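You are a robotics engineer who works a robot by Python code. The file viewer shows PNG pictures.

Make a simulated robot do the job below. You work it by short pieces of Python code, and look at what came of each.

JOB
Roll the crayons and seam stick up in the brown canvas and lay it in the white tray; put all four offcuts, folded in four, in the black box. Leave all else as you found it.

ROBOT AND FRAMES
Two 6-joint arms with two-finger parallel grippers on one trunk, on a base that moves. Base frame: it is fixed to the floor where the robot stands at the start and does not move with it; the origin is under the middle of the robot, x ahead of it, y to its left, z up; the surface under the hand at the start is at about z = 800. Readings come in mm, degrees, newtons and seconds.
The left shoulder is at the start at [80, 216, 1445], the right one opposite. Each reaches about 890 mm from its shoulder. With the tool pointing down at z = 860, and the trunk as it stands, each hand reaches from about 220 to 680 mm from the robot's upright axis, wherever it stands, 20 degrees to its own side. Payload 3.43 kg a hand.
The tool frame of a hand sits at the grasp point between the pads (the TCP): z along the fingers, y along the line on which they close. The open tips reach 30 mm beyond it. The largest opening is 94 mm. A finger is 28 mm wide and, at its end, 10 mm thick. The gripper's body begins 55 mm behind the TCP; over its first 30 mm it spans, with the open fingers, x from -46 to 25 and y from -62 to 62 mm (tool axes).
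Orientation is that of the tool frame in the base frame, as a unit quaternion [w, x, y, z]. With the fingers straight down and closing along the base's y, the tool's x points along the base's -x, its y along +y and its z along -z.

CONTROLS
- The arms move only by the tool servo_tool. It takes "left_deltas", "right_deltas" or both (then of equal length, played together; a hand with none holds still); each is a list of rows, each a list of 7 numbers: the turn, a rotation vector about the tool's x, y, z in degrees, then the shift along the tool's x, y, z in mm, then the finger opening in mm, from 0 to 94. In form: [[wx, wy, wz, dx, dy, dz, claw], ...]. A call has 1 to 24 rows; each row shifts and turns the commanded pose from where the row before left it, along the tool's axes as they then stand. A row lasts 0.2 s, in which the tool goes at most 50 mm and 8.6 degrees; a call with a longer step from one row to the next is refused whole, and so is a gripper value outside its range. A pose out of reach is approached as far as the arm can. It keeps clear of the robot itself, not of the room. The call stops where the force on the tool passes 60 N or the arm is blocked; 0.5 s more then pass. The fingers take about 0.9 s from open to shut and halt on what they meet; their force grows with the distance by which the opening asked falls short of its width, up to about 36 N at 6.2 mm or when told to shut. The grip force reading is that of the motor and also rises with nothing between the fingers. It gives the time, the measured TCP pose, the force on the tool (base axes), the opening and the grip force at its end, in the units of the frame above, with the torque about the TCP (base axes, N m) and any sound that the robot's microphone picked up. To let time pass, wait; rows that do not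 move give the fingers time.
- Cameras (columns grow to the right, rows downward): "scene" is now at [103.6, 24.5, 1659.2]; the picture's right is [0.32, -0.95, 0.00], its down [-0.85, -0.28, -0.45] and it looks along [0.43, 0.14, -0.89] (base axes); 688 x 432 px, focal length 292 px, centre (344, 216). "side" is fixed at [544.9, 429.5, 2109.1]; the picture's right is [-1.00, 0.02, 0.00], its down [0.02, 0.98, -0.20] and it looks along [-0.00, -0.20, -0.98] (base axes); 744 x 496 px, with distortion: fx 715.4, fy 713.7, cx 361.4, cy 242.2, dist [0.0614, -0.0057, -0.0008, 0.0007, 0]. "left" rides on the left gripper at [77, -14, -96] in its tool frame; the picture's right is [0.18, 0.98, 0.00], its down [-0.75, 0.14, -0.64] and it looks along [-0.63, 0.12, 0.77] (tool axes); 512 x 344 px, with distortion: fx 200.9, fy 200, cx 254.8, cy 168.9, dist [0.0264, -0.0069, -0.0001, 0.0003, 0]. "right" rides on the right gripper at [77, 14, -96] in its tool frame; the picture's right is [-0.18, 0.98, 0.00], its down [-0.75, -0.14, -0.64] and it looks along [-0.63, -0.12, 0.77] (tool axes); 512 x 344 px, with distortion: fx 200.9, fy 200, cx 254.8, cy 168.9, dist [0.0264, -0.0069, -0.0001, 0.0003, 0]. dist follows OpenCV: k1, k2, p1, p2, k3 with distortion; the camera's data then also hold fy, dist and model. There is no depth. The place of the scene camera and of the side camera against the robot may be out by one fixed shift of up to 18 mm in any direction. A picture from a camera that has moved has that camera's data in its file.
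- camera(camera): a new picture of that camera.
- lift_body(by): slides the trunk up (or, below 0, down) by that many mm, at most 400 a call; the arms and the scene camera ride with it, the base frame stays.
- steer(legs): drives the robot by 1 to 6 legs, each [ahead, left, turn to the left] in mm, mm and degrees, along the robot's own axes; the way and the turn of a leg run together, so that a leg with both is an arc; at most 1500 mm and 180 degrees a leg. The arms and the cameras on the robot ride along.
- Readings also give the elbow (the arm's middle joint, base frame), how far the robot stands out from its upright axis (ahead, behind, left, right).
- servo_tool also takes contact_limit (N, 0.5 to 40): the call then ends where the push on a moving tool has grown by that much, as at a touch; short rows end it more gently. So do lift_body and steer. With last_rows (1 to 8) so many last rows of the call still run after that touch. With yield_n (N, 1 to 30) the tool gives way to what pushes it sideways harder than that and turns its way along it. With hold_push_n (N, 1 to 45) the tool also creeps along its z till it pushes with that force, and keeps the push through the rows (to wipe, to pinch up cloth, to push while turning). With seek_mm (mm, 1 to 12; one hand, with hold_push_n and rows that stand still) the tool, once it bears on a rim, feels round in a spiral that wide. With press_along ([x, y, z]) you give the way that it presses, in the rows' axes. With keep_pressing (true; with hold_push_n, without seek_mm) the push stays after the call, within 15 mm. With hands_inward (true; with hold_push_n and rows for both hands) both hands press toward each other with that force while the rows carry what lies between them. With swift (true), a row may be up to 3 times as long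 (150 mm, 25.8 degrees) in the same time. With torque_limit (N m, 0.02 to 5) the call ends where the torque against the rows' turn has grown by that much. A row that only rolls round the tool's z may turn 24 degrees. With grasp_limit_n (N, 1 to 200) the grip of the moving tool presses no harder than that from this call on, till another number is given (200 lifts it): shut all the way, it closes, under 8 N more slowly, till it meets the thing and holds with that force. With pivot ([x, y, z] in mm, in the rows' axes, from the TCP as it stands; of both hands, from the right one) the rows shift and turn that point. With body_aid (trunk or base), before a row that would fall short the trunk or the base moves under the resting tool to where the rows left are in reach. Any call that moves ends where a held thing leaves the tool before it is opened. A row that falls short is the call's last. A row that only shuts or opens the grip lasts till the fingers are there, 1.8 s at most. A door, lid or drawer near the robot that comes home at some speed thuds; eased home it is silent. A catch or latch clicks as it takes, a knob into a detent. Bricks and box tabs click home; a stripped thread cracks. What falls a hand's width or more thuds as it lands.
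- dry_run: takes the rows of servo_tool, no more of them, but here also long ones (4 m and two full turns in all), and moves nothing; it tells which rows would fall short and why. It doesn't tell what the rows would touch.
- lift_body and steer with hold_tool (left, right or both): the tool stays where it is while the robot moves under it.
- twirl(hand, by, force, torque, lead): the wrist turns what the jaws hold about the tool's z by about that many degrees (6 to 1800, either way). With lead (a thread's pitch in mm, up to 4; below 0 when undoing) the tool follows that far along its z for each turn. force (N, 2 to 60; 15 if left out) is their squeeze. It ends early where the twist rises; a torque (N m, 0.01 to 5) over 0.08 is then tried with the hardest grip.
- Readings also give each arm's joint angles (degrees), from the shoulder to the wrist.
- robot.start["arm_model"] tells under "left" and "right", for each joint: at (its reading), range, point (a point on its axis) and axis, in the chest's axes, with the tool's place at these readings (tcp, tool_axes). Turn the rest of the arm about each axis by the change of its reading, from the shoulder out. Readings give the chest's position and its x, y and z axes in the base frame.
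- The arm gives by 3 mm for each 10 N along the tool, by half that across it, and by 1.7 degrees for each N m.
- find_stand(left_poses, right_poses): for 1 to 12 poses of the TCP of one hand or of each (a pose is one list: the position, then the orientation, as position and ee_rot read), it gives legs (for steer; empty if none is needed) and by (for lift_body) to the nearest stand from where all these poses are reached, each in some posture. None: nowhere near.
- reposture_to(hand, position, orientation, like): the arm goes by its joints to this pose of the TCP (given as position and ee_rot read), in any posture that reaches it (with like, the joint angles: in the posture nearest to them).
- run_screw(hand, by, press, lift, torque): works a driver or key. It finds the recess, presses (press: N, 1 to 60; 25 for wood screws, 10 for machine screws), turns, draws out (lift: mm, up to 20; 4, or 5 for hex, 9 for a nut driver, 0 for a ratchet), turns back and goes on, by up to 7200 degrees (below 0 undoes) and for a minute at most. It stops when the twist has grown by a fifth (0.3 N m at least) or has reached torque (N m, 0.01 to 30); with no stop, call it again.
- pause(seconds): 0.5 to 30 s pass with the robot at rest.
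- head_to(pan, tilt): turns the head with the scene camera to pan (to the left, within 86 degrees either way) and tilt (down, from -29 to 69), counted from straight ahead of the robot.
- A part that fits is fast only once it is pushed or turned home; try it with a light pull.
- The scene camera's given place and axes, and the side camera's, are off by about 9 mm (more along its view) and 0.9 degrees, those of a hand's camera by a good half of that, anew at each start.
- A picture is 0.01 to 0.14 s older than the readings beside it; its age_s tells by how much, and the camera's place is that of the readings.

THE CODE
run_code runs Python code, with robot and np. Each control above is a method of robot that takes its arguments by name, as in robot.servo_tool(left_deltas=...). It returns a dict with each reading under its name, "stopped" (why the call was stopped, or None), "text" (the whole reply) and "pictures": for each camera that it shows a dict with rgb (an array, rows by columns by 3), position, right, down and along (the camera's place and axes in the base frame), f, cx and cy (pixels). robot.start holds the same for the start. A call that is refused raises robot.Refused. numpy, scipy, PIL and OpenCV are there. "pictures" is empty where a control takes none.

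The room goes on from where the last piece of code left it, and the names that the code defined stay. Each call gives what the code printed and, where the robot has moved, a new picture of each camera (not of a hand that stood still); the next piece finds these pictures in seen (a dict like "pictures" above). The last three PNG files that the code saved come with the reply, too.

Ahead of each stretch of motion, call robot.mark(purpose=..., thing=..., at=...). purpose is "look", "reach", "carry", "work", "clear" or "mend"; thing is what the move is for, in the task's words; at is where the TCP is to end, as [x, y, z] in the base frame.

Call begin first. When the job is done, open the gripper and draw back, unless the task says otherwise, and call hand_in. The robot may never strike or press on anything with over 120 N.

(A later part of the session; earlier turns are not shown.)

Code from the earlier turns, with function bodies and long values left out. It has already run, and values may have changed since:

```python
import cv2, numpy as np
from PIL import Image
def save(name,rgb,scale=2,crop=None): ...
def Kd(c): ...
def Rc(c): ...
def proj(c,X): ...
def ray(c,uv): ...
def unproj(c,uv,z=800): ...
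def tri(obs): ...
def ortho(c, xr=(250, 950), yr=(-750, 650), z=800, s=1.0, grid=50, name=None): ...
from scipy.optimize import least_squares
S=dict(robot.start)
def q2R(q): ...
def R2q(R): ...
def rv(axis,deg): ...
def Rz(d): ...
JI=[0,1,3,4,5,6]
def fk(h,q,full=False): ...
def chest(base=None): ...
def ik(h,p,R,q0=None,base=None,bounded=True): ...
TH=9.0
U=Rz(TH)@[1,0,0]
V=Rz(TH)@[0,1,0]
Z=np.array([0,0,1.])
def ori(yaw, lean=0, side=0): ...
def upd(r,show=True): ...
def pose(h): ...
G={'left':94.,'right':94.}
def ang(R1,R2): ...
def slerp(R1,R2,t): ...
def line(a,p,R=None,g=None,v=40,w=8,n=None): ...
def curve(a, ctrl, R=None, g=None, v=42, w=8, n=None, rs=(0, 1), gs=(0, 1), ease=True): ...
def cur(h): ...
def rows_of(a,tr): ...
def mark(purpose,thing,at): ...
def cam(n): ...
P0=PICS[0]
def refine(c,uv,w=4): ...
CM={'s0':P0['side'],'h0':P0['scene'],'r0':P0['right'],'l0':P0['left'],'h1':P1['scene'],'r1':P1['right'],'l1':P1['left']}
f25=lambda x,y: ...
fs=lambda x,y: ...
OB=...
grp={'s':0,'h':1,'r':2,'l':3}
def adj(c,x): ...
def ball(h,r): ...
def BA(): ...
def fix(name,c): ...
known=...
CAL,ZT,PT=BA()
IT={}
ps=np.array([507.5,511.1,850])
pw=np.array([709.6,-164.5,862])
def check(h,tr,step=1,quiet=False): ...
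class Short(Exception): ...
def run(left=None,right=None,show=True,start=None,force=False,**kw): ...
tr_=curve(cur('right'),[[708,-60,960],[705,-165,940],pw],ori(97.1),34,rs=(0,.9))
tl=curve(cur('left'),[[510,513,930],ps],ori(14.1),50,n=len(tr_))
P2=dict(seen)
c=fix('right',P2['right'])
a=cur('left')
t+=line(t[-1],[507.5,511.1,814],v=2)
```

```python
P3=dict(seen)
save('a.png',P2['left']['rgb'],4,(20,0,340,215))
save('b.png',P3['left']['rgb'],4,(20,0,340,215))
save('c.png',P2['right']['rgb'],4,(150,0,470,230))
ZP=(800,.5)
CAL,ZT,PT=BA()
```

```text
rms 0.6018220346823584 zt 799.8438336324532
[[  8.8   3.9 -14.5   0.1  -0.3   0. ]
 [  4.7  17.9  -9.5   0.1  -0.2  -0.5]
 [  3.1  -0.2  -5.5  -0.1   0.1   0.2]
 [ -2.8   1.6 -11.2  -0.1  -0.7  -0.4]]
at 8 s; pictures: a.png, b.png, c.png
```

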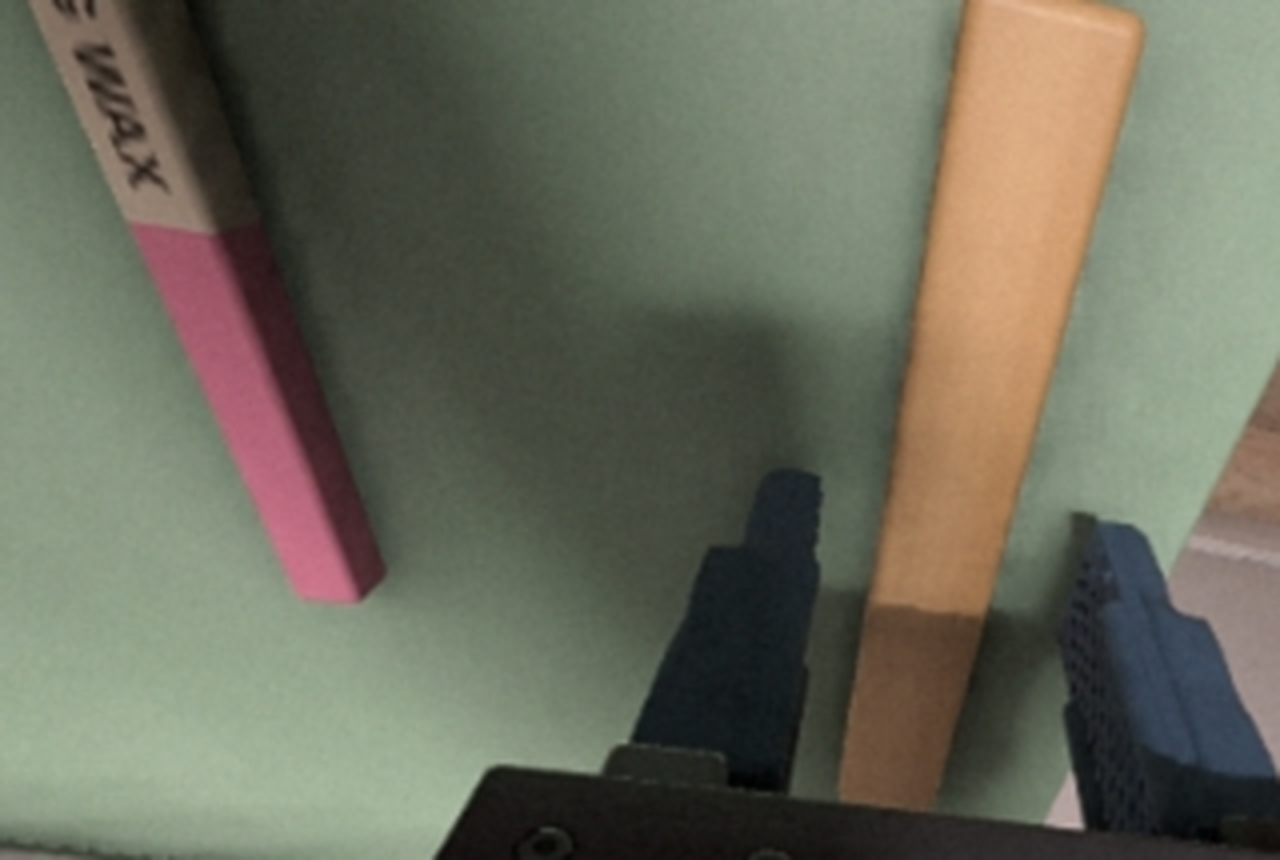

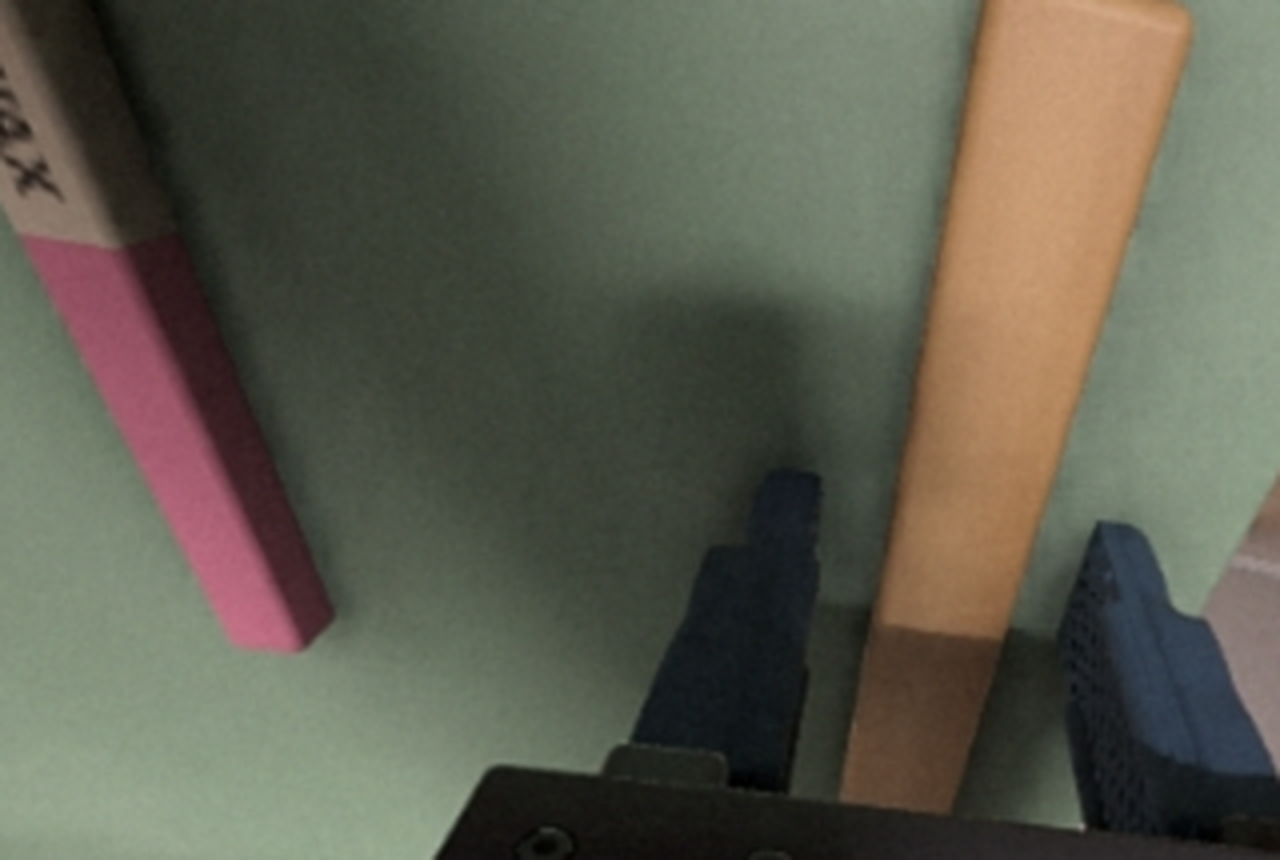

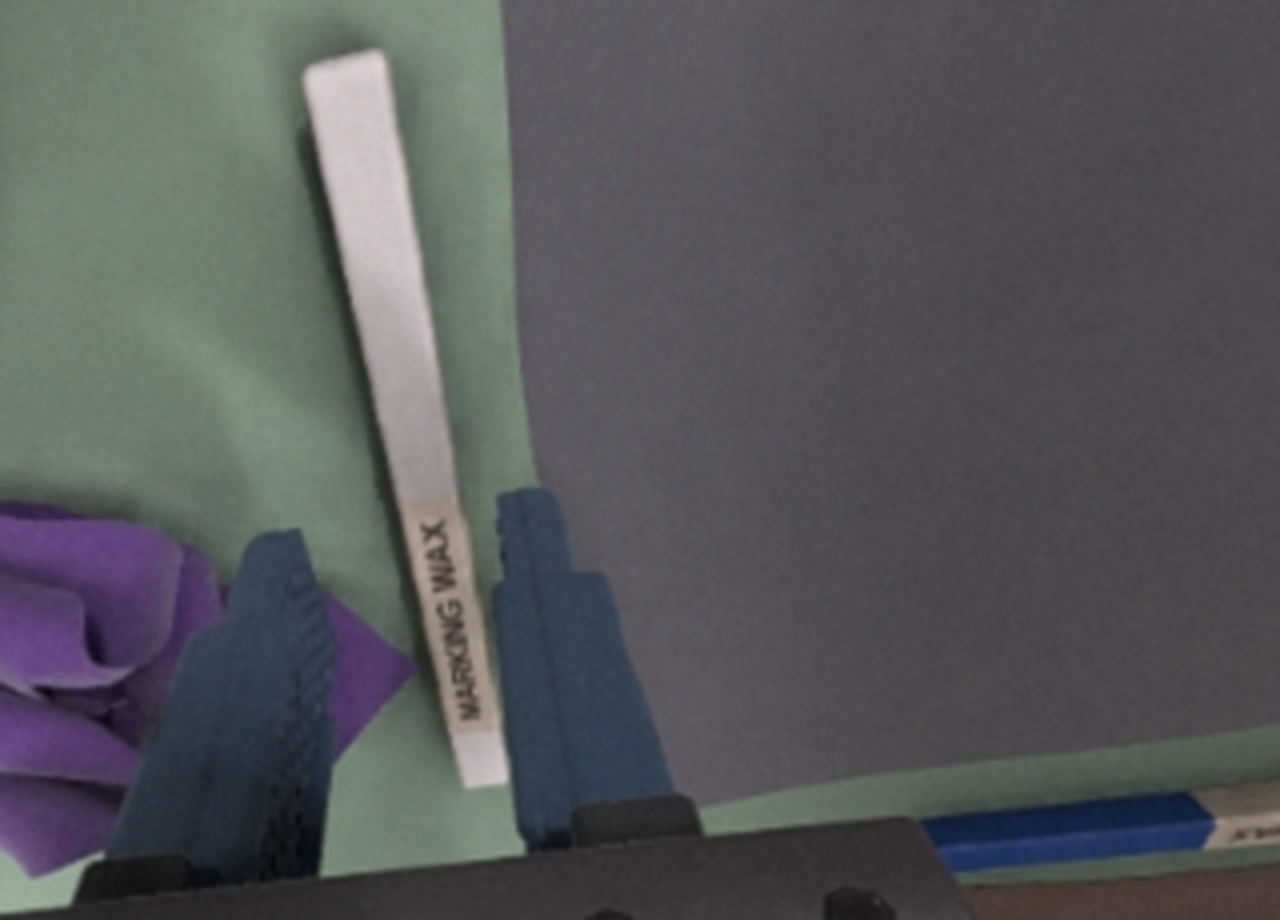

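```python
CM.update({'l2':P2['left'],'l3':P3['left'],'r2':P2['right']})
f4=lambda x,y,x0=20:np.array([x0+(x+.5)/4-.5,(y+.5)/4-.5])
OB+=[('+pkF','l2',f4(329,601)),('+pkF','l3',f4(265.5,650)),('pkFb','l2',f4(385,573)),('pkFb','l3',f4(334,616)),('+pkL','l2',f4(174,227.5)),('+pkL','l3',f4(73,241.5)),('+pkL','l0',f25(545,277)),
('pkLb','l2',f4(261,221)),('pkLb','l3',f4(177,232)),('+whL','r2',f4(486,786,150)),('+whR','r2',f4(345,62,150)),('+whR','s0',fs(347,87)),('+whR','r1',np.array([25.5,80.5]))]
def BA():
    names=sorted({o[0] for o in OB})
    X0=[unproj(CM[[o for o in OB if o[0]==n][0][1]],[o for o in OB if o[0]==n][0][2])[0,:2] for n in names]
    sig=np.array([[11,11,14,.6,.6,.6],[11,11,14,.6,.6,.6],[3,3,4,.35,.35,.35],[3,3,4,.35,.35,.35]]).ravel()
    def f(x):
        C=x[:24].reshape(4,6);zt=x[24];X=x[28:].reshape(-1,2);out=[]
        cams={k:adj(CM[k],C[grp[k[0]]]) for k in CM}
        for n,k,uv in OB:
            p=np.r_[X[names.index(n)],zt+((x[26] if n.startswith('+st') else x[25]) if n[0]=='+' else (0 if n[0] in 'pt' else x[27]))]
            out+=list((proj(cams[k],p)[0]-uv)/.5)
        for p,k,uv,s in known: out+=list((proj(cams[k],p)[0]-uv)/s)
        return np.r_[out,x[:24]/sig,(zt-ZP[0])/ZP[1],(x[25]-12)/2,(x[26]-12)/5,(x[27]-1)/1]
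    r=least_squares(f,np.r_[np.zeros(24),800,12,12,1,np.ravel(X0)],loss='soft_l1')
    print('cost',r.cost,'zt,hc,hs,cloth',r.x[24:28]); print(r.x[:24].reshape(4,6).round(2))
    return r.x[:24].reshape(4,6),r.x[24],dict(zip(names,r.x[28:].reshape(-1,2)))
ZP=(800,15); CAL,ZT,PT=BA()
ZP=(800,.5); CAL,ZT,PT=BA()
p,R=pose('left')
for nm,c in(('raw',P3['left']),('fix',fix('left',P3['left']))):
    print(nm,[ (proj(c,p+R@np.array(o))[0]-[20,0])*4 for o in [(7,25,30),(-7,25,30),(14,25,30),(7,-25,30),(14,-25,30)]])
```

```text
cost 22.700803036171077 zt,hc,hs,cloth [795.5  12.7  10.5   0.7]
[[  7.3   4.3 -13.2   0.1  -0.4  -0. ]
 [  6.1  21.9  -7.2   0.1  -0.1  -0.5]
 [  2.3  -3.   -2.   -0.1   0.1   0.2]
 [ -3.3  -1.3  -8.3  -0.1  -0.7  -0.4]]
cost 23.706132621819677 zt,hc,hs,cloth [799.9  11.9   9.8   0.4]
[[  7.5   6.4 -14.1  -0.   -0.4  -0. ]
 [  5.6  19.5  -9.7   0.1  -0.2  -0.5]
 [  2.4  -0.8  -5.   -0.1   0.1   0.2]
 [ -3.9   0.4 -11.2  -0.1  -0.7  -0.3]]
raw [array([1080.2,  548.2]), array([1058.7,  610.3]), array([1092. ,  514.2]), array([802.7, 502.5]), array([805.8, 465.4])]
fix [array([1079.8,  555.5]), array([1059.6,  613. ]), array([1090.8,  524.2]), array([823.3, 514.6]), array([826.9, 480.7])]
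at 8 s; pictures: none, as the robot has not moved
```

```python
cs=fix('side',P0['side']);cl=fix('left',P0['left'])
ends={'stick':(unproj(cl,[f25(780,157),f25(750.5,419.5)],810)),'pink':unproj(cl,[f25(505.5,90),f25(567,375.5)],812),
'yellow':unproj(cs,[fs(778,656),fs(589,681)],812),'blue':unproj(cs,[fs(698,267),fs(519,292)],812),'white':np.array([np.r_[PT['+whR'],812],np.r_[PT['+whL'],812]])}
for n,e in ends.items():
    d=e[1]-e[0];IT[n]=(e.mean(0),np.degrees(np.arctan2(d[1],d[0])));print(n,e.mean(0),'len %.0f'%np.linalg.norm(d),'yaw %.1f'%IT[n][1])
cc=np.array([PT[k] for k in('cFL','cFR','cNR','cNL')]);print(cc)
far=np.r_[(cc[0]+cc[1])/2,0];near=np.r_[(cc[2]+cc[3])/2,0];print(far,near,np.linalg.norm(far-near),np.degrees(np.arctan2(*(far-near)[1::-1])))
B=far+4*U-118*U-2*V;print('B',B)
def xyz(p,z): return np.array([p[0],p[1],z],float)
def hold(a,n,g=None): return [(a[0],a[1],a[2] if g is None else g)]*n
mark('reach','seam stick and white crayon',xyz(IT['white'][0],836))
tl=line(cur('left'),xyz(IT['stick'][0],831.8),ori(14.1),34,n=4)
tr_=curve(cur('right'),[xyz(IT['white'][0],850),xyz(IT['white'][0],836)],ori(IT['white'][1]),26,n=4)
run(tl,tr_,show=False)
run(hold(cur('left'),1,0),hold(cur('right'),1,0),grasp_limit_n=14)
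```

```text
stick [505.  509.9 810. ] len 170 yaw 14.1
pink [495.1 376.3 812. ] len 158 yaw 15.6
yellow [434.2 290.9 812. ] len 159 yaw 6.1
blue [486.3 -53.2 812. ] len 159 yaw 7.0
white [ 705.2 -162.4  812. ] len 158 yaw 96.8
[[697.3 272.2]
 [740.8  22. ]
 [383.  -34.4]
 [340.  214.8]]
[719.  147.1   0. ] [361.5  90.2   0. ] 362.0432434586505 9.036324408105125
B [606.7 127.3   0. ]
t=11.3 stop=None
  left p=[504.3 509.3 831.6] F=[-1.7 -0.5  0.8] open=25.3 gf=14.0
  right p=[ 705.2 -162.5  836. ] F=[1.2 0.1 1.6] open=12.3 gf=12.8
   > left joints allow a turn about the tool's z of: [140.0, -190.0]
   > right joints allow a turn about the tool's z of: [270.0, -70.0]
  err left [ 0.2 -0.4  0.3] 0.4 deg
  err right [ 0.1 -0.4  0.2] 0.1 deg
at 11 s; pictures: scene, right, left, side
```

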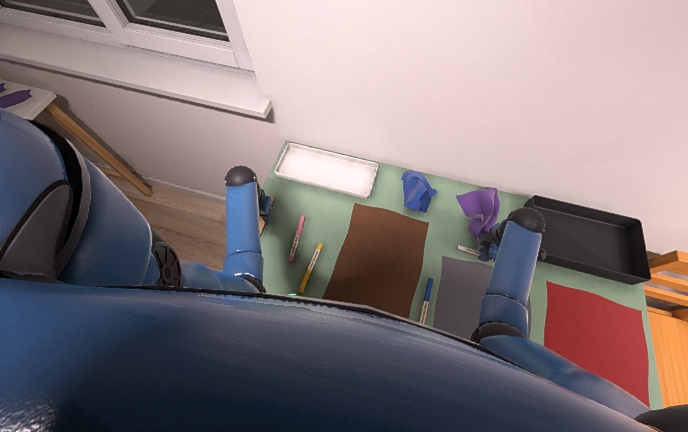

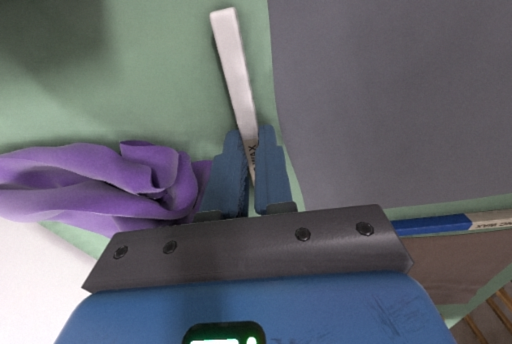

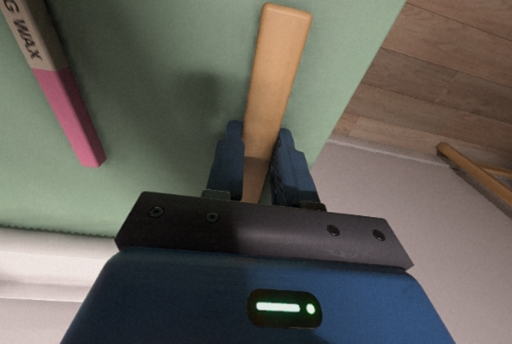

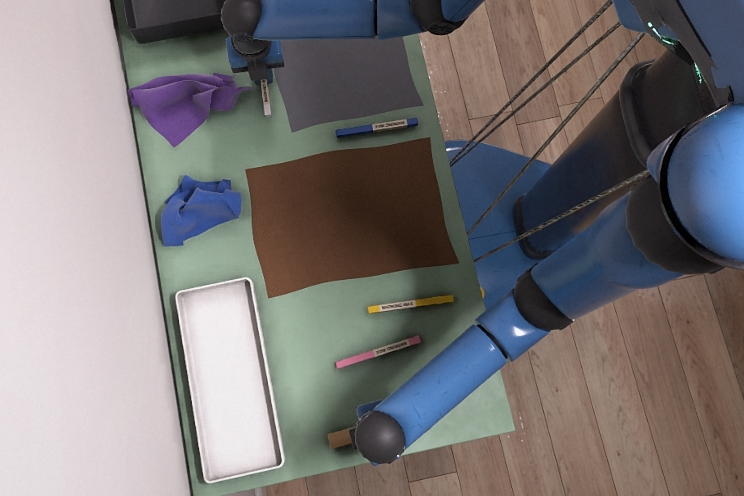

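```python
RL=ori(TH-90);RR=ori(TH+90)
a=cur('left');tl=curve(a,[a[0]+[0,0,70],xyz(B,910),xyz(B,842)],RL,rs=(.1,.9));tl+=line(tl[-1],xyz(B,834.5),n=2)
a=cur('right');tr_=curve(a,[a[0]+[-25,0,50],[650,-130,885],[640,-90,880]],RR,n=len(tl))
mark('carry','seam stick',xyz(B,834.5))
run(tl,tr_)
```

```text
t=15.1 stop=None
  left p=[606.9 128.1 834.3] F=[-0.9  0.1  2.1] open=25.3 gf=13.6
  right p=[639.6 -90.6 879.6] F=[ 0.3 -0.6 -0.1] open=12.3 gf=12.4
   > left joints allow a turn about the tool's z of: [110.0, -230.0]
   > right joints allow a turn about the tool's z of: [260.0, -80.0]
  err left [ 0.2  0.8 -0.2] 0.1 deg
  err right [-0.4 -0.6 -0.4] 0.4 deg
at 15 s; pictures: scene, right, left, side
```

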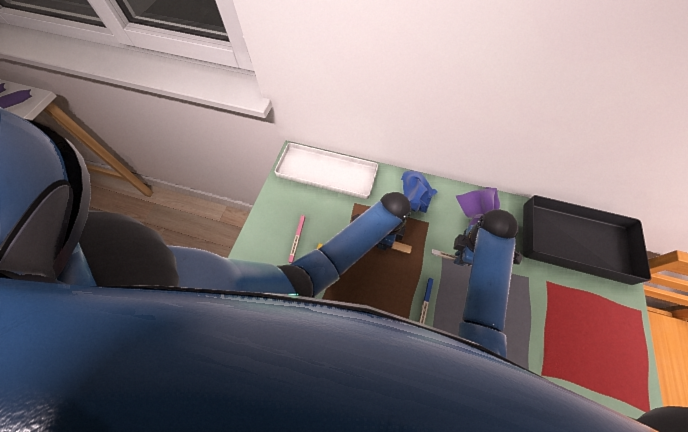

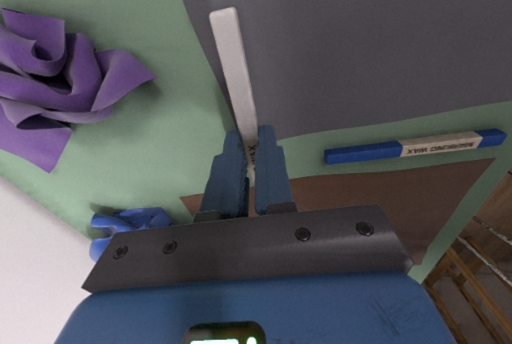

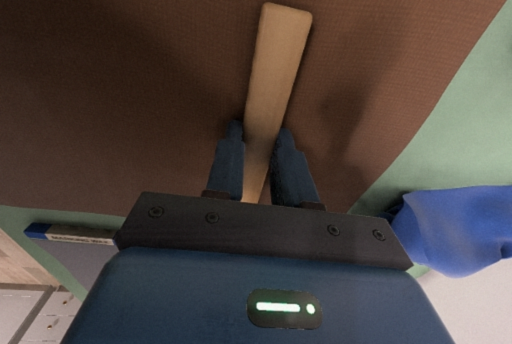

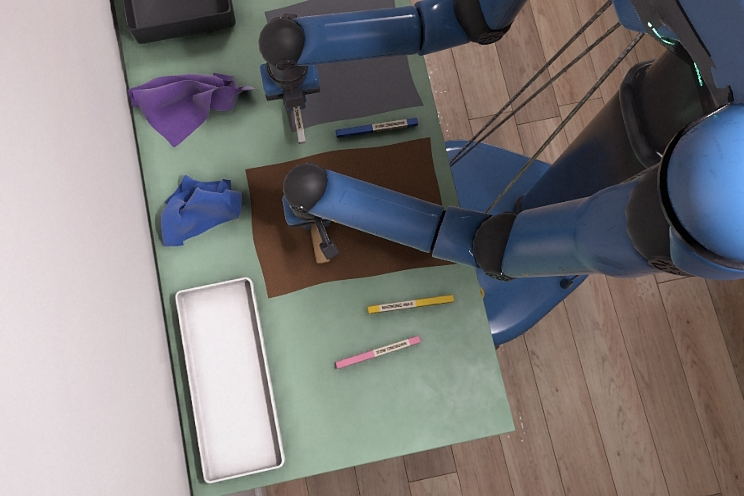

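```python
B=xyz(pose('left')[0],0)
mark('reach','pink crayon (white crayon to the canvas)',xyz(IT['pink'][0],836))
a=cur('left');tl=hold(a,3,36)
pk=IT['pink'][0]
t2=curve(tl[-1],[a[0]+[0,0,70],xyz(pk,920),xyz(pk,848)],ori(IT['pink'][1]),32,rs=(.1,.9));tl+=t2;tl+=line(tl[-1],xyz(pk,836),g=28,n=2)
a=cur('right');tr_=hold(a,7);pw=B+21.5*U
tr_+=curve(a,[xyz(pw,885),xyz(pw,850)],RR,n=len(tl)-9);tr_+=line(tr_[-1],xyz(pw,846),n=2)
print(min(np.linalg.norm(l[0]-r_[0]) for l,r_ in zip(tl,tr_)))
run(tl,tr_)
```

```text
225.72343697542797
t=20.4 stop=None
  left p=[495.3 376.1 836.7] F=[-0.8  0.2  0.6] open=29.3 gf=0.0
  right p=[627.5 131.9 844.8] F=[0.2 0.6 0.7] open=12.3 gf=12.3
   > left joints allow a turn about the tool's z of: [160.0, -170.0]
   > right joints allow a turn about the tool's z of: [230.0, -110.0]
  err left [ 0.2 -0.2  0.7] 0.1 deg
  err right [-0.6  0.4 -1.2] 0.4 deg
at 20 s; pictures: scene, right, left, side
```

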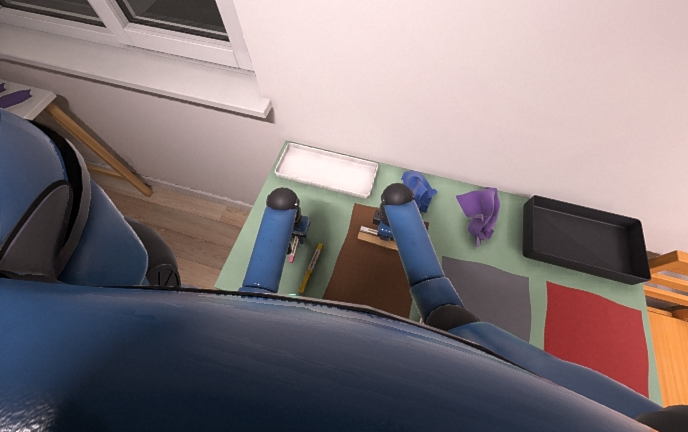

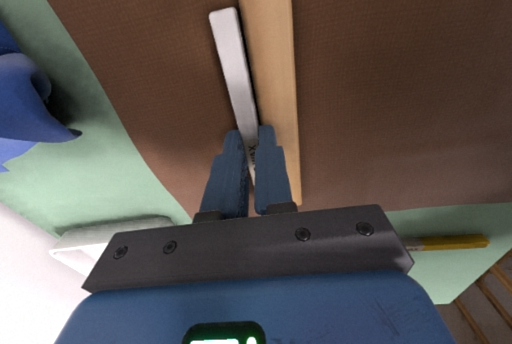

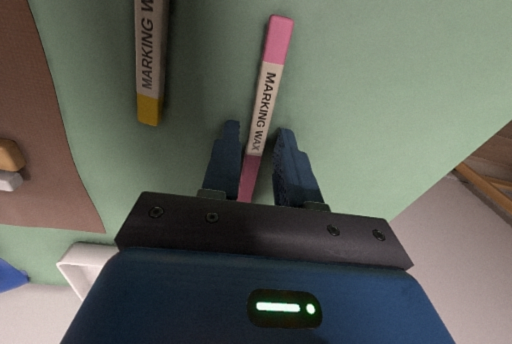

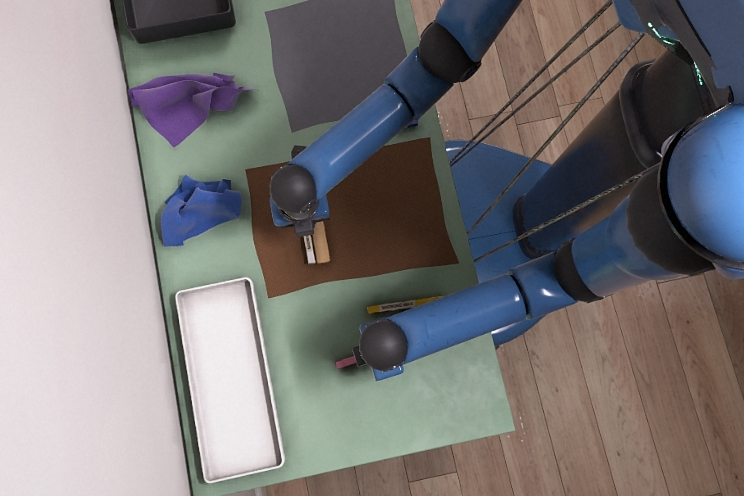

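```python
save('a.png',seen['left']['rgb'],10,(0,120,80,210))
save('b.png',seen['side']['rgb'],10,(285,205,355,280))
save('c.png',seen['right']['rgb'],4,(170,0,370,220))
```

```text
at 20 s; pictures: a.png, b.png, c.png
```

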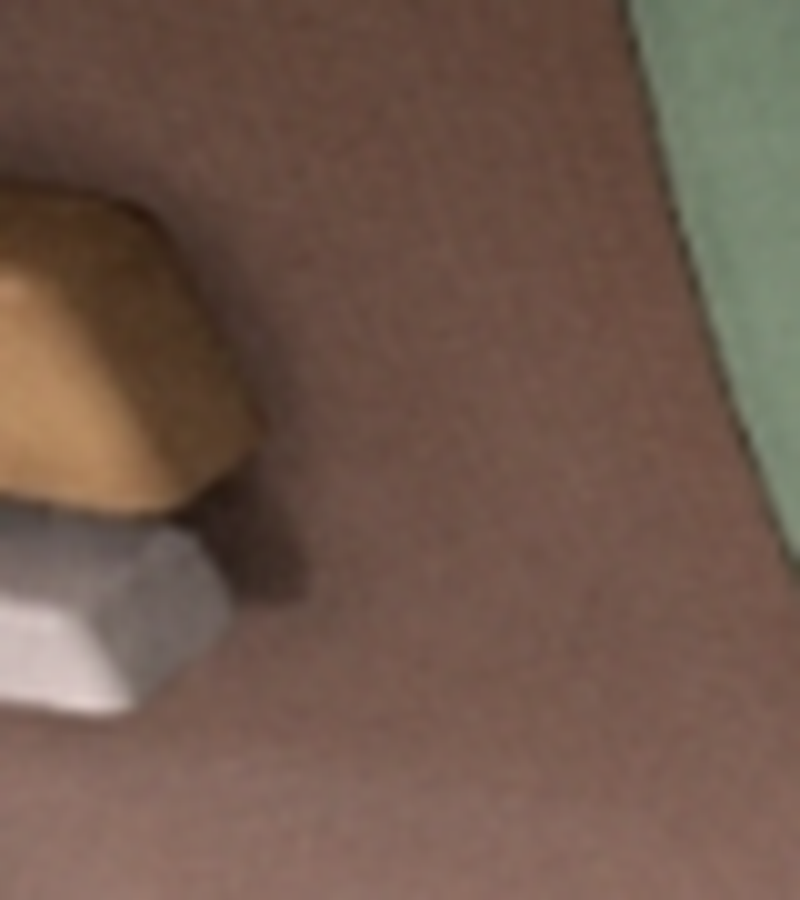

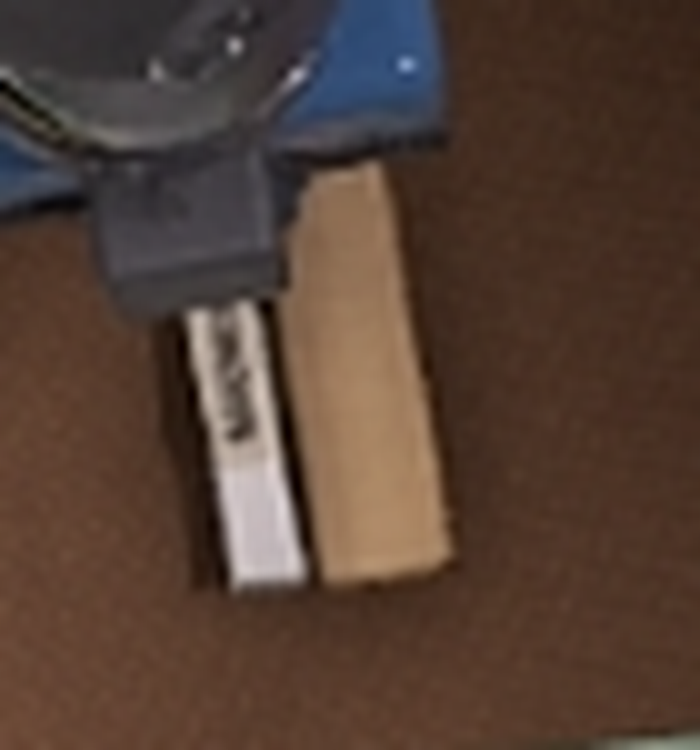

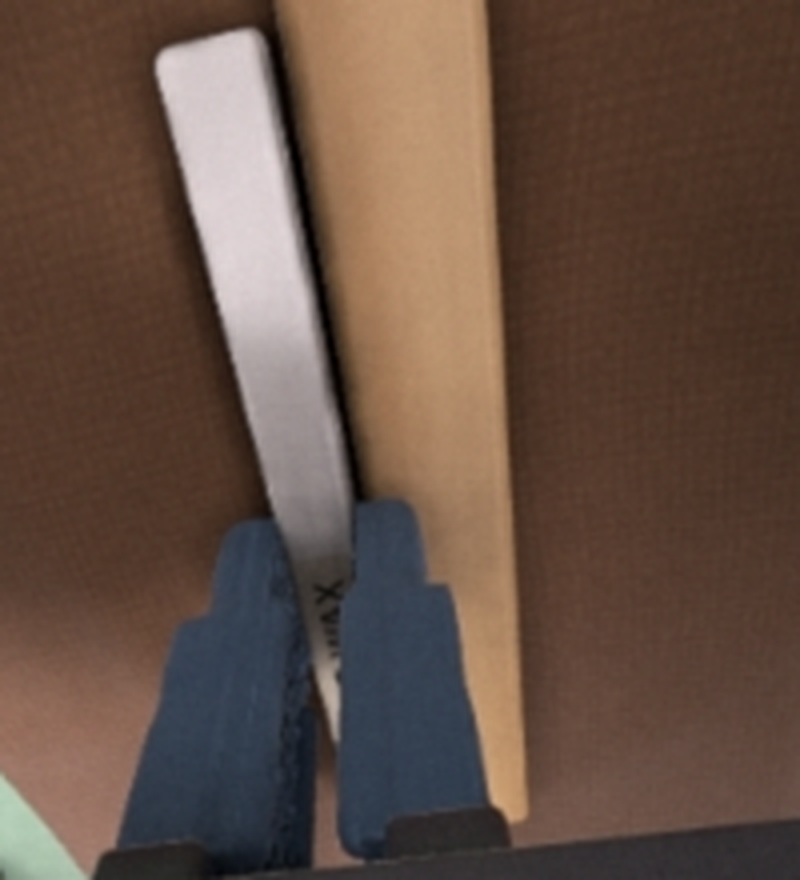

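```python
mark('carry','pink crayon',xyz(B-21.5*U,846))
run(hold(cur('left'),1,0),hold(cur('right'),1,19),show=False)
bl=IT['blue'][0];a=cur('right')
tr_=curve(a,[a[0]+[0,0,60],xyz(bl,910),xyz(bl,848)],ori(IT['blue'][1]),28,rs=(.12,.9));tr_+=line(tr_[-1],xyz(bl,836),g=26,n=2)
a=cur('left');pp=B-21.5*U
tl=curve(a,[a[0]+[0,0,70],xyz(pp,915),xyz(pp,853)],RL,rs=(.1,.9));tl+=line(tl[-1],xyz(pp,846.5),n=2)
n=max(len(tl),len(tr_));print(len(tl),len(tr_),min(np.linalg.norm(tl[min(i,len(tl)-1)][0]-tr_[min(i,len(tr_)-1)][0]) for i in range(n)))
run(tl,tr_)
```

```text
18 17 204.08901639291327
t=26.3 stop=None
  left p=[585.  124.8 846. ] F=[-2.5  1.2  1.4] open=12.3 gf=12.6
  right p=[486.4 -53.7 836.9] F=[ 0.4 -0.4  2. ] open=25.3 gf=0.1
   > left joints allow a turn about the tool's z of: [110.0, -230.0]
   > right joints allow a turn about the tool's z of: [150.0, -190.0]
  err left [-0.7  0.1 -0.5] 0.2 deg
  err right [ 0.1 -0.5  0.9] 0.4 deg
at 26 s; pictures: scene, right, left, side
```

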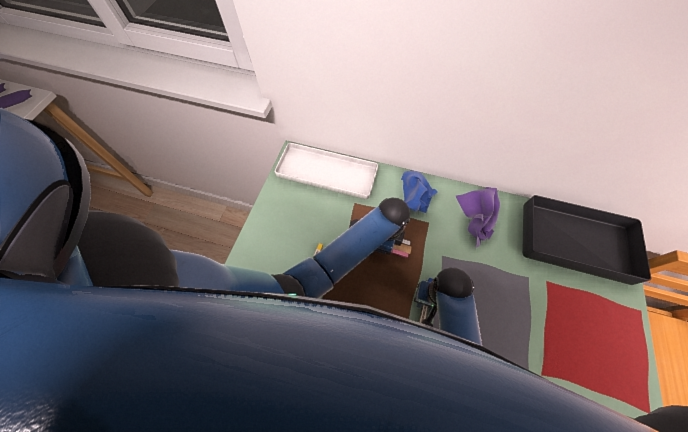

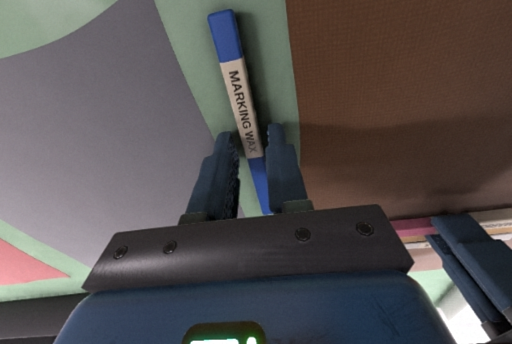

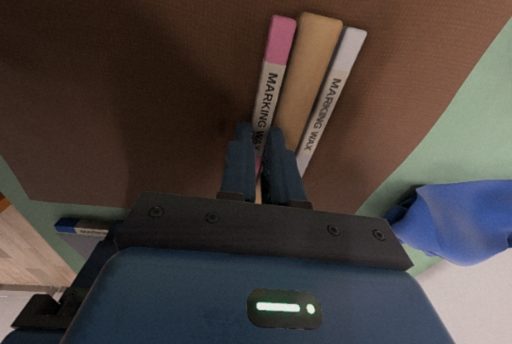

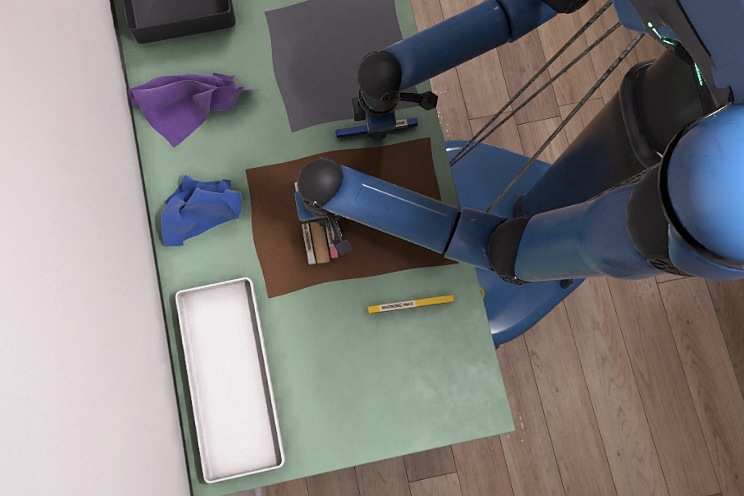

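```python
mark('carry','blue crayon',xyz(B+7*U,853))
run(hold(cur('left'),1,19),hold(cur('right'),1,0),show=False)
yl=IT['yellow'][0];a=cur('left')
tl=curve(a,[a[0]+[0,0,60],xyz(yl,910),xyz(yl,848)],ori(IT['yellow'][1]),28,rs=(.12,.9));tl+=line(tl[-1],xyz(yl,836),g=26,n=2)
a=cur('right');pp=B+7*U
tr_=hold(a,1)+curve(a,[a[0]+[0,0,70],xyz(pp,920),xyz(pp,861)],RR,rs=(.1,.9));tr_+=line(tr_[-1],xyz(pp,853),n=2)
n=max(len(tl),len(tr_));print(len(tl),len(tr_),min(np.linalg.norm(tl[min(i,len(tl)-1)][0]-tr_[min(i,len(tr_)-1)][0]) for i in range(n)))
run(tl,tr_)
```

```text
16 18 200.65544881129065
t=31.9 stop=None
  left p=[434.7 291.3 836.3] F=[-2.1 -0.6  0.4] open=25.3 gf=0.0
  right p=[612.7 129.9 853.4] F=[-0.8 -0.1  1.5] open=12.3 gf=12.6
   > left joints allow a turn about the tool's z of: [170.0, -170.0]
   > right joints allow a turn about the tool's z of: [230.0, -110.0]
  err left [0.5 0.4 0.3] 0.3 deg
  err right [-1.1  0.7  0.4] 0.2 deg
at 32 s; pictures: scene, right, left, side
```

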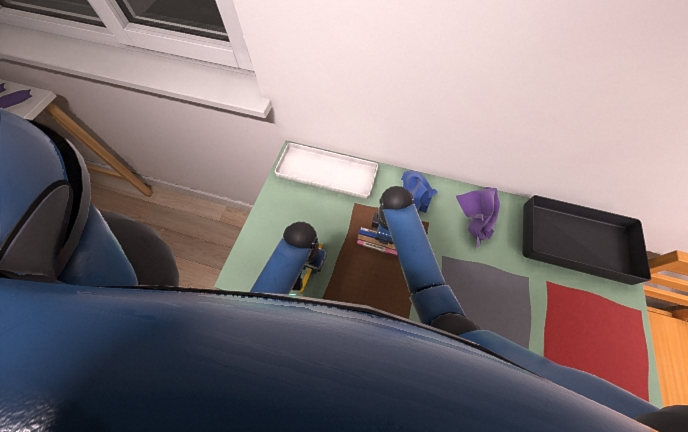

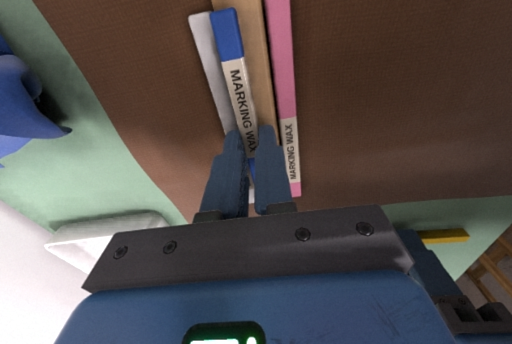

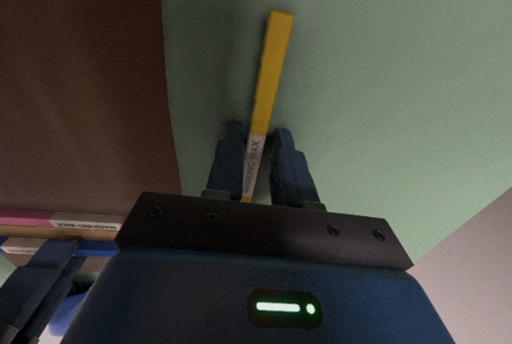

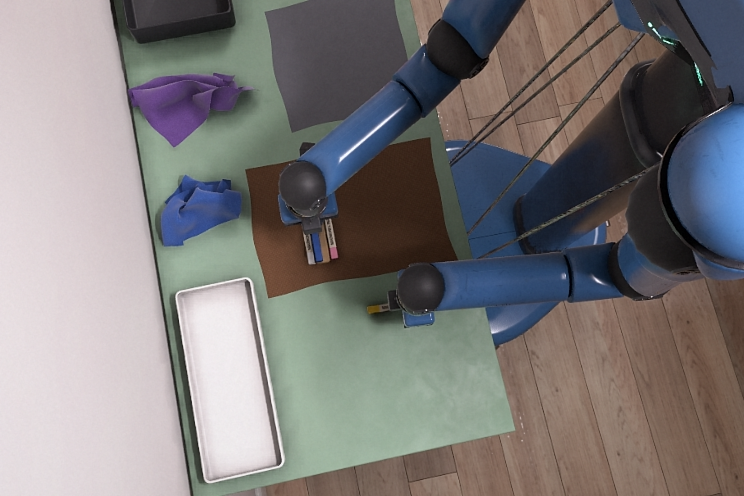

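```python
mark('carry','yellow crayon',xyz(B-9*U,860))
run(hold(cur('left'),1,0),hold(cur('right'),1,19),show=False)
a=cur('right');pr=xyz(B+98*U-105*V,880)
tr_=curve(a,[a[0]+[0,0,40],pr+[-30,10,10],pr],RR,34,n=9,gs=(.3,1))
a=cur('left');pp=B-9*U
tl=curve(a,[a[0]+[0,0,70],xyz(pp,925),xyz(pp,868)],RL,rs=(.1,.9));tl+=line(tl[-1],xyz(pp,860),n=2)
n=max(len(tl),len(tr_));print(len(tl),len(tr_),min(np.linalg.norm(tl[min(i,len(tl)-1)][0]-tr_[min(i,len(tr_)-1)][0]) for i in range(n)))
run(tl,tr_)
```

```text
16 9 150.3928189775031
t=36.9 stop=None
  left p=[598.7 126.7 860.8] F=[-0.6  1.8  2. ] open=12.3 gf=12.3
  right p=[720.1  39.8 880.1] F=[0.4 0.7 1. ] open=34.4 gf=0.2
   > left joints allow a turn about the tool's z of: [110.0, -230.0]
   > right joints allow a turn about the tool's z of: [240.0, -90.0]
  err left [0.7 0.  0.8] 0.2 deg
  err right [-0.   0.1  0.1] 0.5 deg
at 37 s; pictures: scene, right, left, side
```

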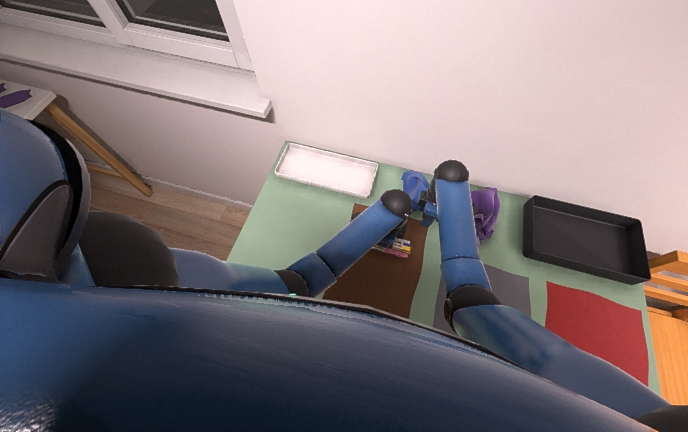

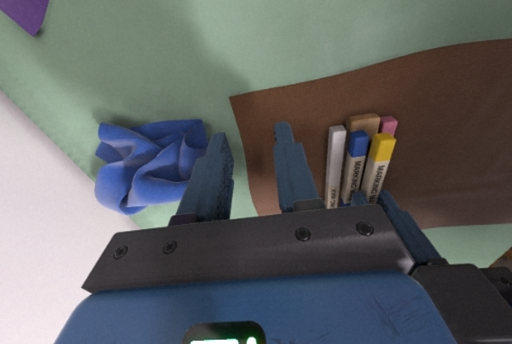

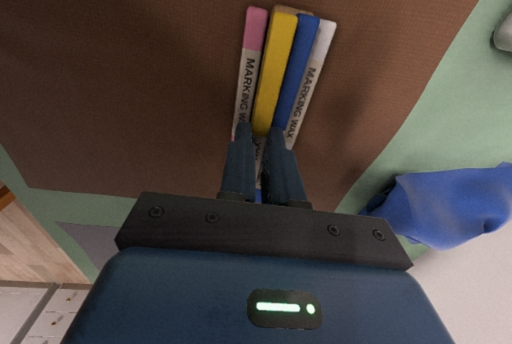

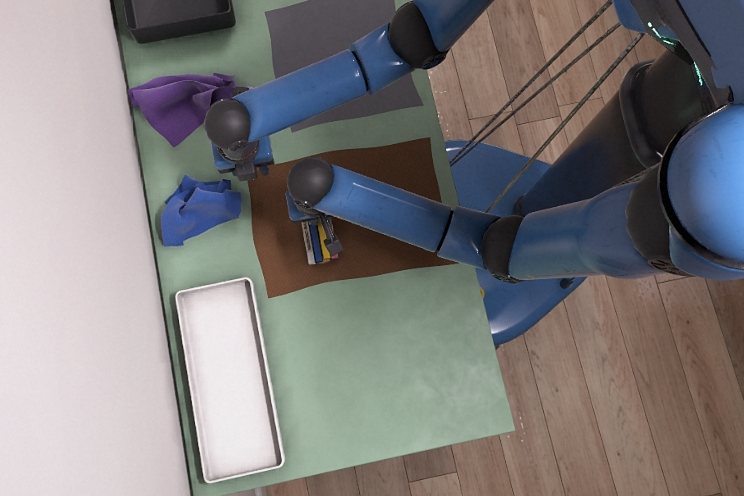

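```python
def uvw(p): p=np.atleast_2d(p)-B; return np.c_[p@U,p@V,p[:,2]]
def W(u,v,z): return B+u*U+v*V+z*Z
def orthoB(c,ur=(-280,200),vr=(-200,200),z=800,s=2,grid=20,name=None,lab=2):
    H=int((ur[1]-ur[0])*s);Wd=int((vr[1]-vr[0])*s)
    us=ur[1]-(np.arange(H)+.5)/s; vs=vr[1]-(np.arange(Wd)+.5)/s
    UU,VV=np.meshgrid(us,vs,indexing='ij')
    uv=proj(c,B+UU.reshape(-1,1)*U+VV.reshape(-1,1)*V+z*Z).astype(np.float32)
    im=cv2.remap(np.ascontiguousarray(c['rgb']).astype(np.uint8),uv[:,0].reshape(H,Wd),uv[:,1].reshape(H,Wd),cv2.INTER_CUBIC)
    if grid:
        ov=im.copy()
        gu=range(int(np.ceil(ur[0]/grid)*grid),int(ur[1]),grid);gv=range(int(np.ceil(vr[0]/grid)*grid),int(vr[1]),grid)
        for x in gu: r=int((ur[1]-x)*s); cv2.line(ov,(0,r),(Wd,r),(255,255,0),1)
        for y in gv: r=int((vr[1]-y)*s); cv2.line(ov,(r,0),(r,H),(255,255,0),1)
        im=cv2.addWeighted(ov,.2,im,.8,0)
        for x in gu:
            if x%(grid*lab)==0: cv2.putText(im,str(x),(2,int((ur[1]-x)*s)-2),0,.42,(0,255,255),1,cv2.LINE_AA)
        for y in gv:
            if y%(grid*lab)==0: cv2.putText(im,str(y),(int((vr[1]-y)*s)+1,12),0,.42,(0,255,255),1,cv2.LINE_AA)
    if name: Image.fromarray(im).save(name)
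    return im
Image.fromarray(np.vstack([orthoB(fix(k,seen[k]),(-60,170),(-160,160),s=2,grid=10) for k in('left','right')]+[orthoB(fix('side',P0['side']),(-60,170),(-160,160),s=2,grid=10)])).save('o.png')
```

```text
at 37 s; pictures: o.png
```

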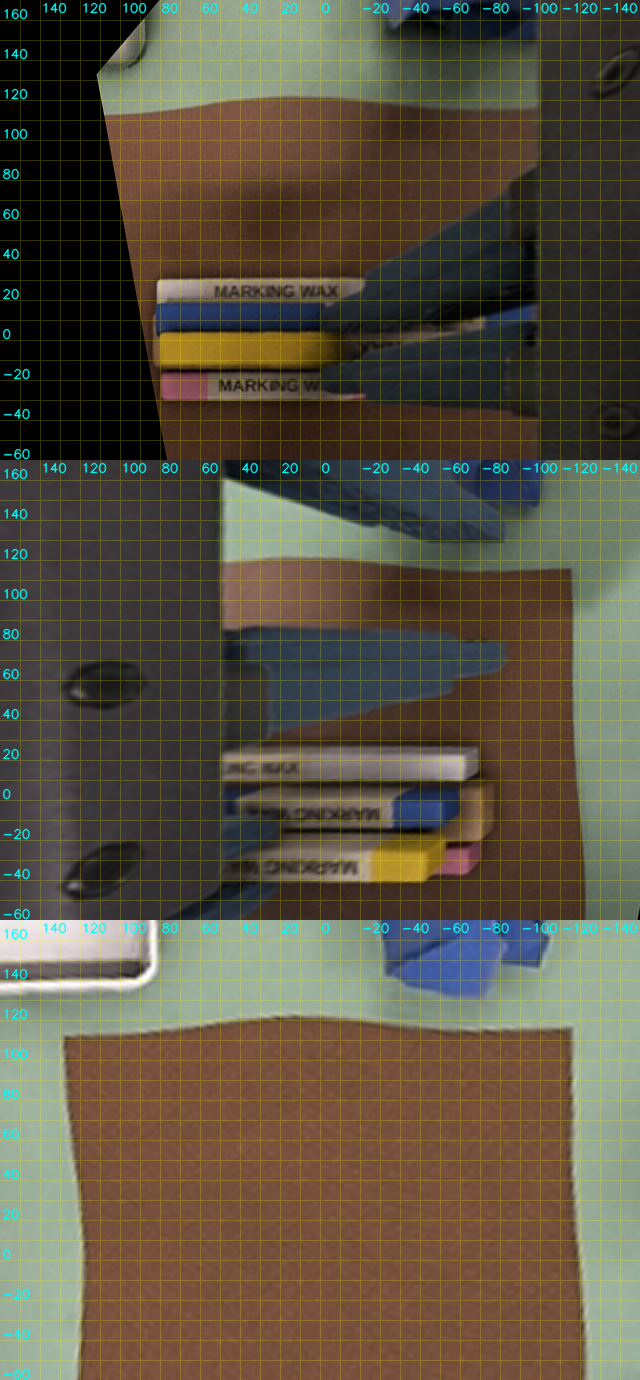

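```python
mark('reach','brown canvas, far edge',W(92,85,833))
a=cur('left');tl=hold(a,3,19)
tl+=curve(tl[-1],[a[0]+[0,0,45],W(92,85,905),W(92,85,842)],RL,36,gs=(.3,.8),v=30);tl+=line(tl[-1],W(92,85,832.5),n=2)
a=cur('right');tr_=hold(a,len(tl)-7);tr_+=curve(a,[W(92,-70,870),W(92,-70,842)],RR,36,n=5);tr_+=line(tr_[-1],W(92,-70,832.5),n=2)
run(tl,tr_)
```

```text
t=40.4 stop=None
  left p=[684.1 227.1 833.1] F=[-1.4  0.2  0.9] open=34.4 gf=0.1
  right p=[709.   73.4 831.8] F=[1.3 2.8 1.3] open=34.4 gf=0.1
   > left joints allow a turn about the tool's z of: [90.0, -240.0]
   > right joints allow a turn about the tool's z of: [240.0, -100.0]
  err left [-0.4  0.7  0.6] 0.0 deg
  err right [ 0.3  0.  -0.7] 0.4 deg
at 40 s; pictures: scene, right, left, side
```

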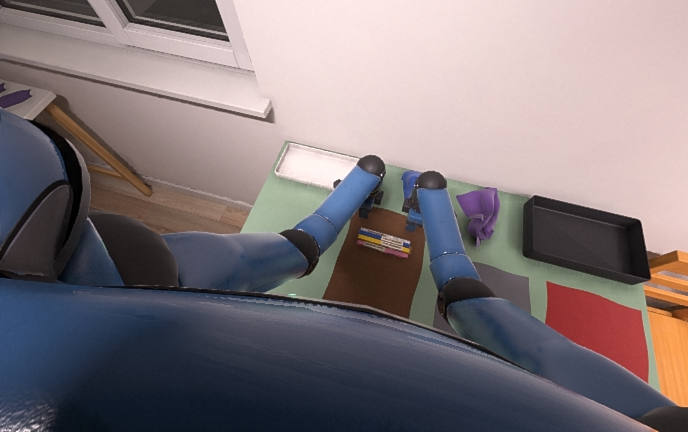

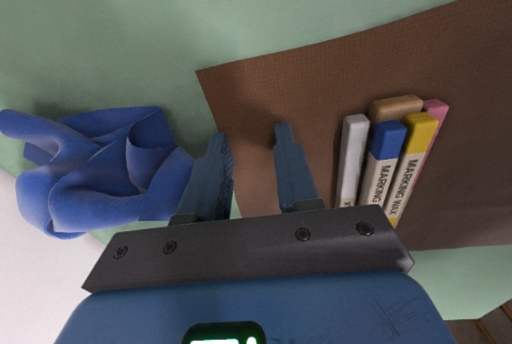

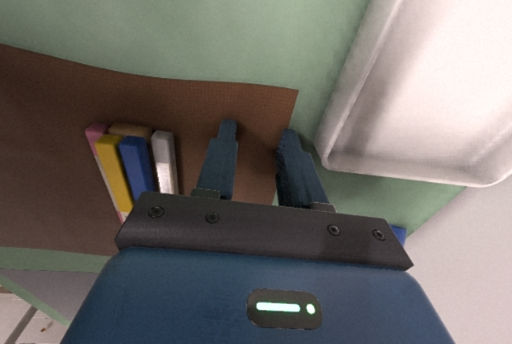

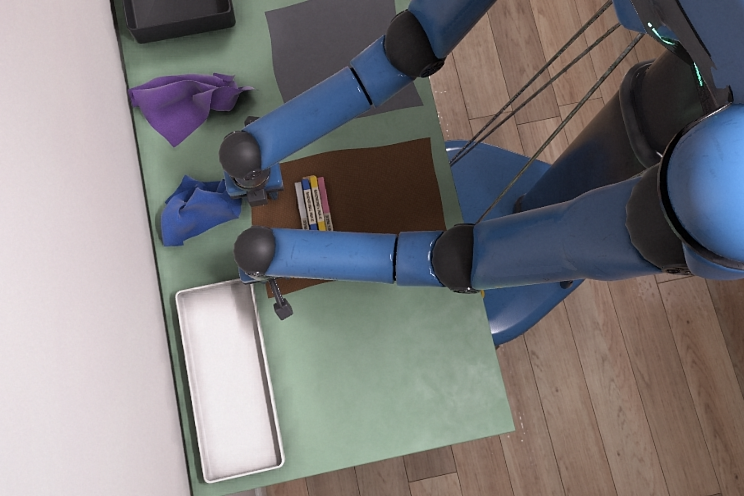

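```python
def pinch_rows(h,d,g0,n=4,pre=3):
    # press, then shut while the hand shifts by d so that one finger stays put
    p,R,_=cur(h);t=[(p,R,g0)]*pre
    for i in range(n+2):
        t.append((p+np.array(d)*np.clip(i/n,0,1),R,g0*max(0,1-(i+1)/n)))
    return t+[t[-1]]
mark('work','brown canvas, pinch the far edge',W(76,85,830))
r=run(pinch_rows('left',-15*U,36),pinch_rows('right',-15*U,36),hold_push_n=7,grasp_limit_n=200)
```

```text
t=42.8 stop=None
  left p=[669.6 224.1 831.4] F=[ 0.4 -0.3  5.2] open=2.1 gf=35.6
  right p=[695.2  72.  831.1] F=[ 1.3 -0.4 10.1] open=7.4 gf=6.5
   > left joints allow a turn about the tool's z of: [90.0, -240.0]
   > right joints allow a turn about the tool's z of: [240.0, -100.0]
  err left [ 0.3 -0.7 -1.7] 0.5 deg
  err right [ 1.   0.9 -0.7] 0.2 deg
at 43 s; pictures: scene, right, left, side
```

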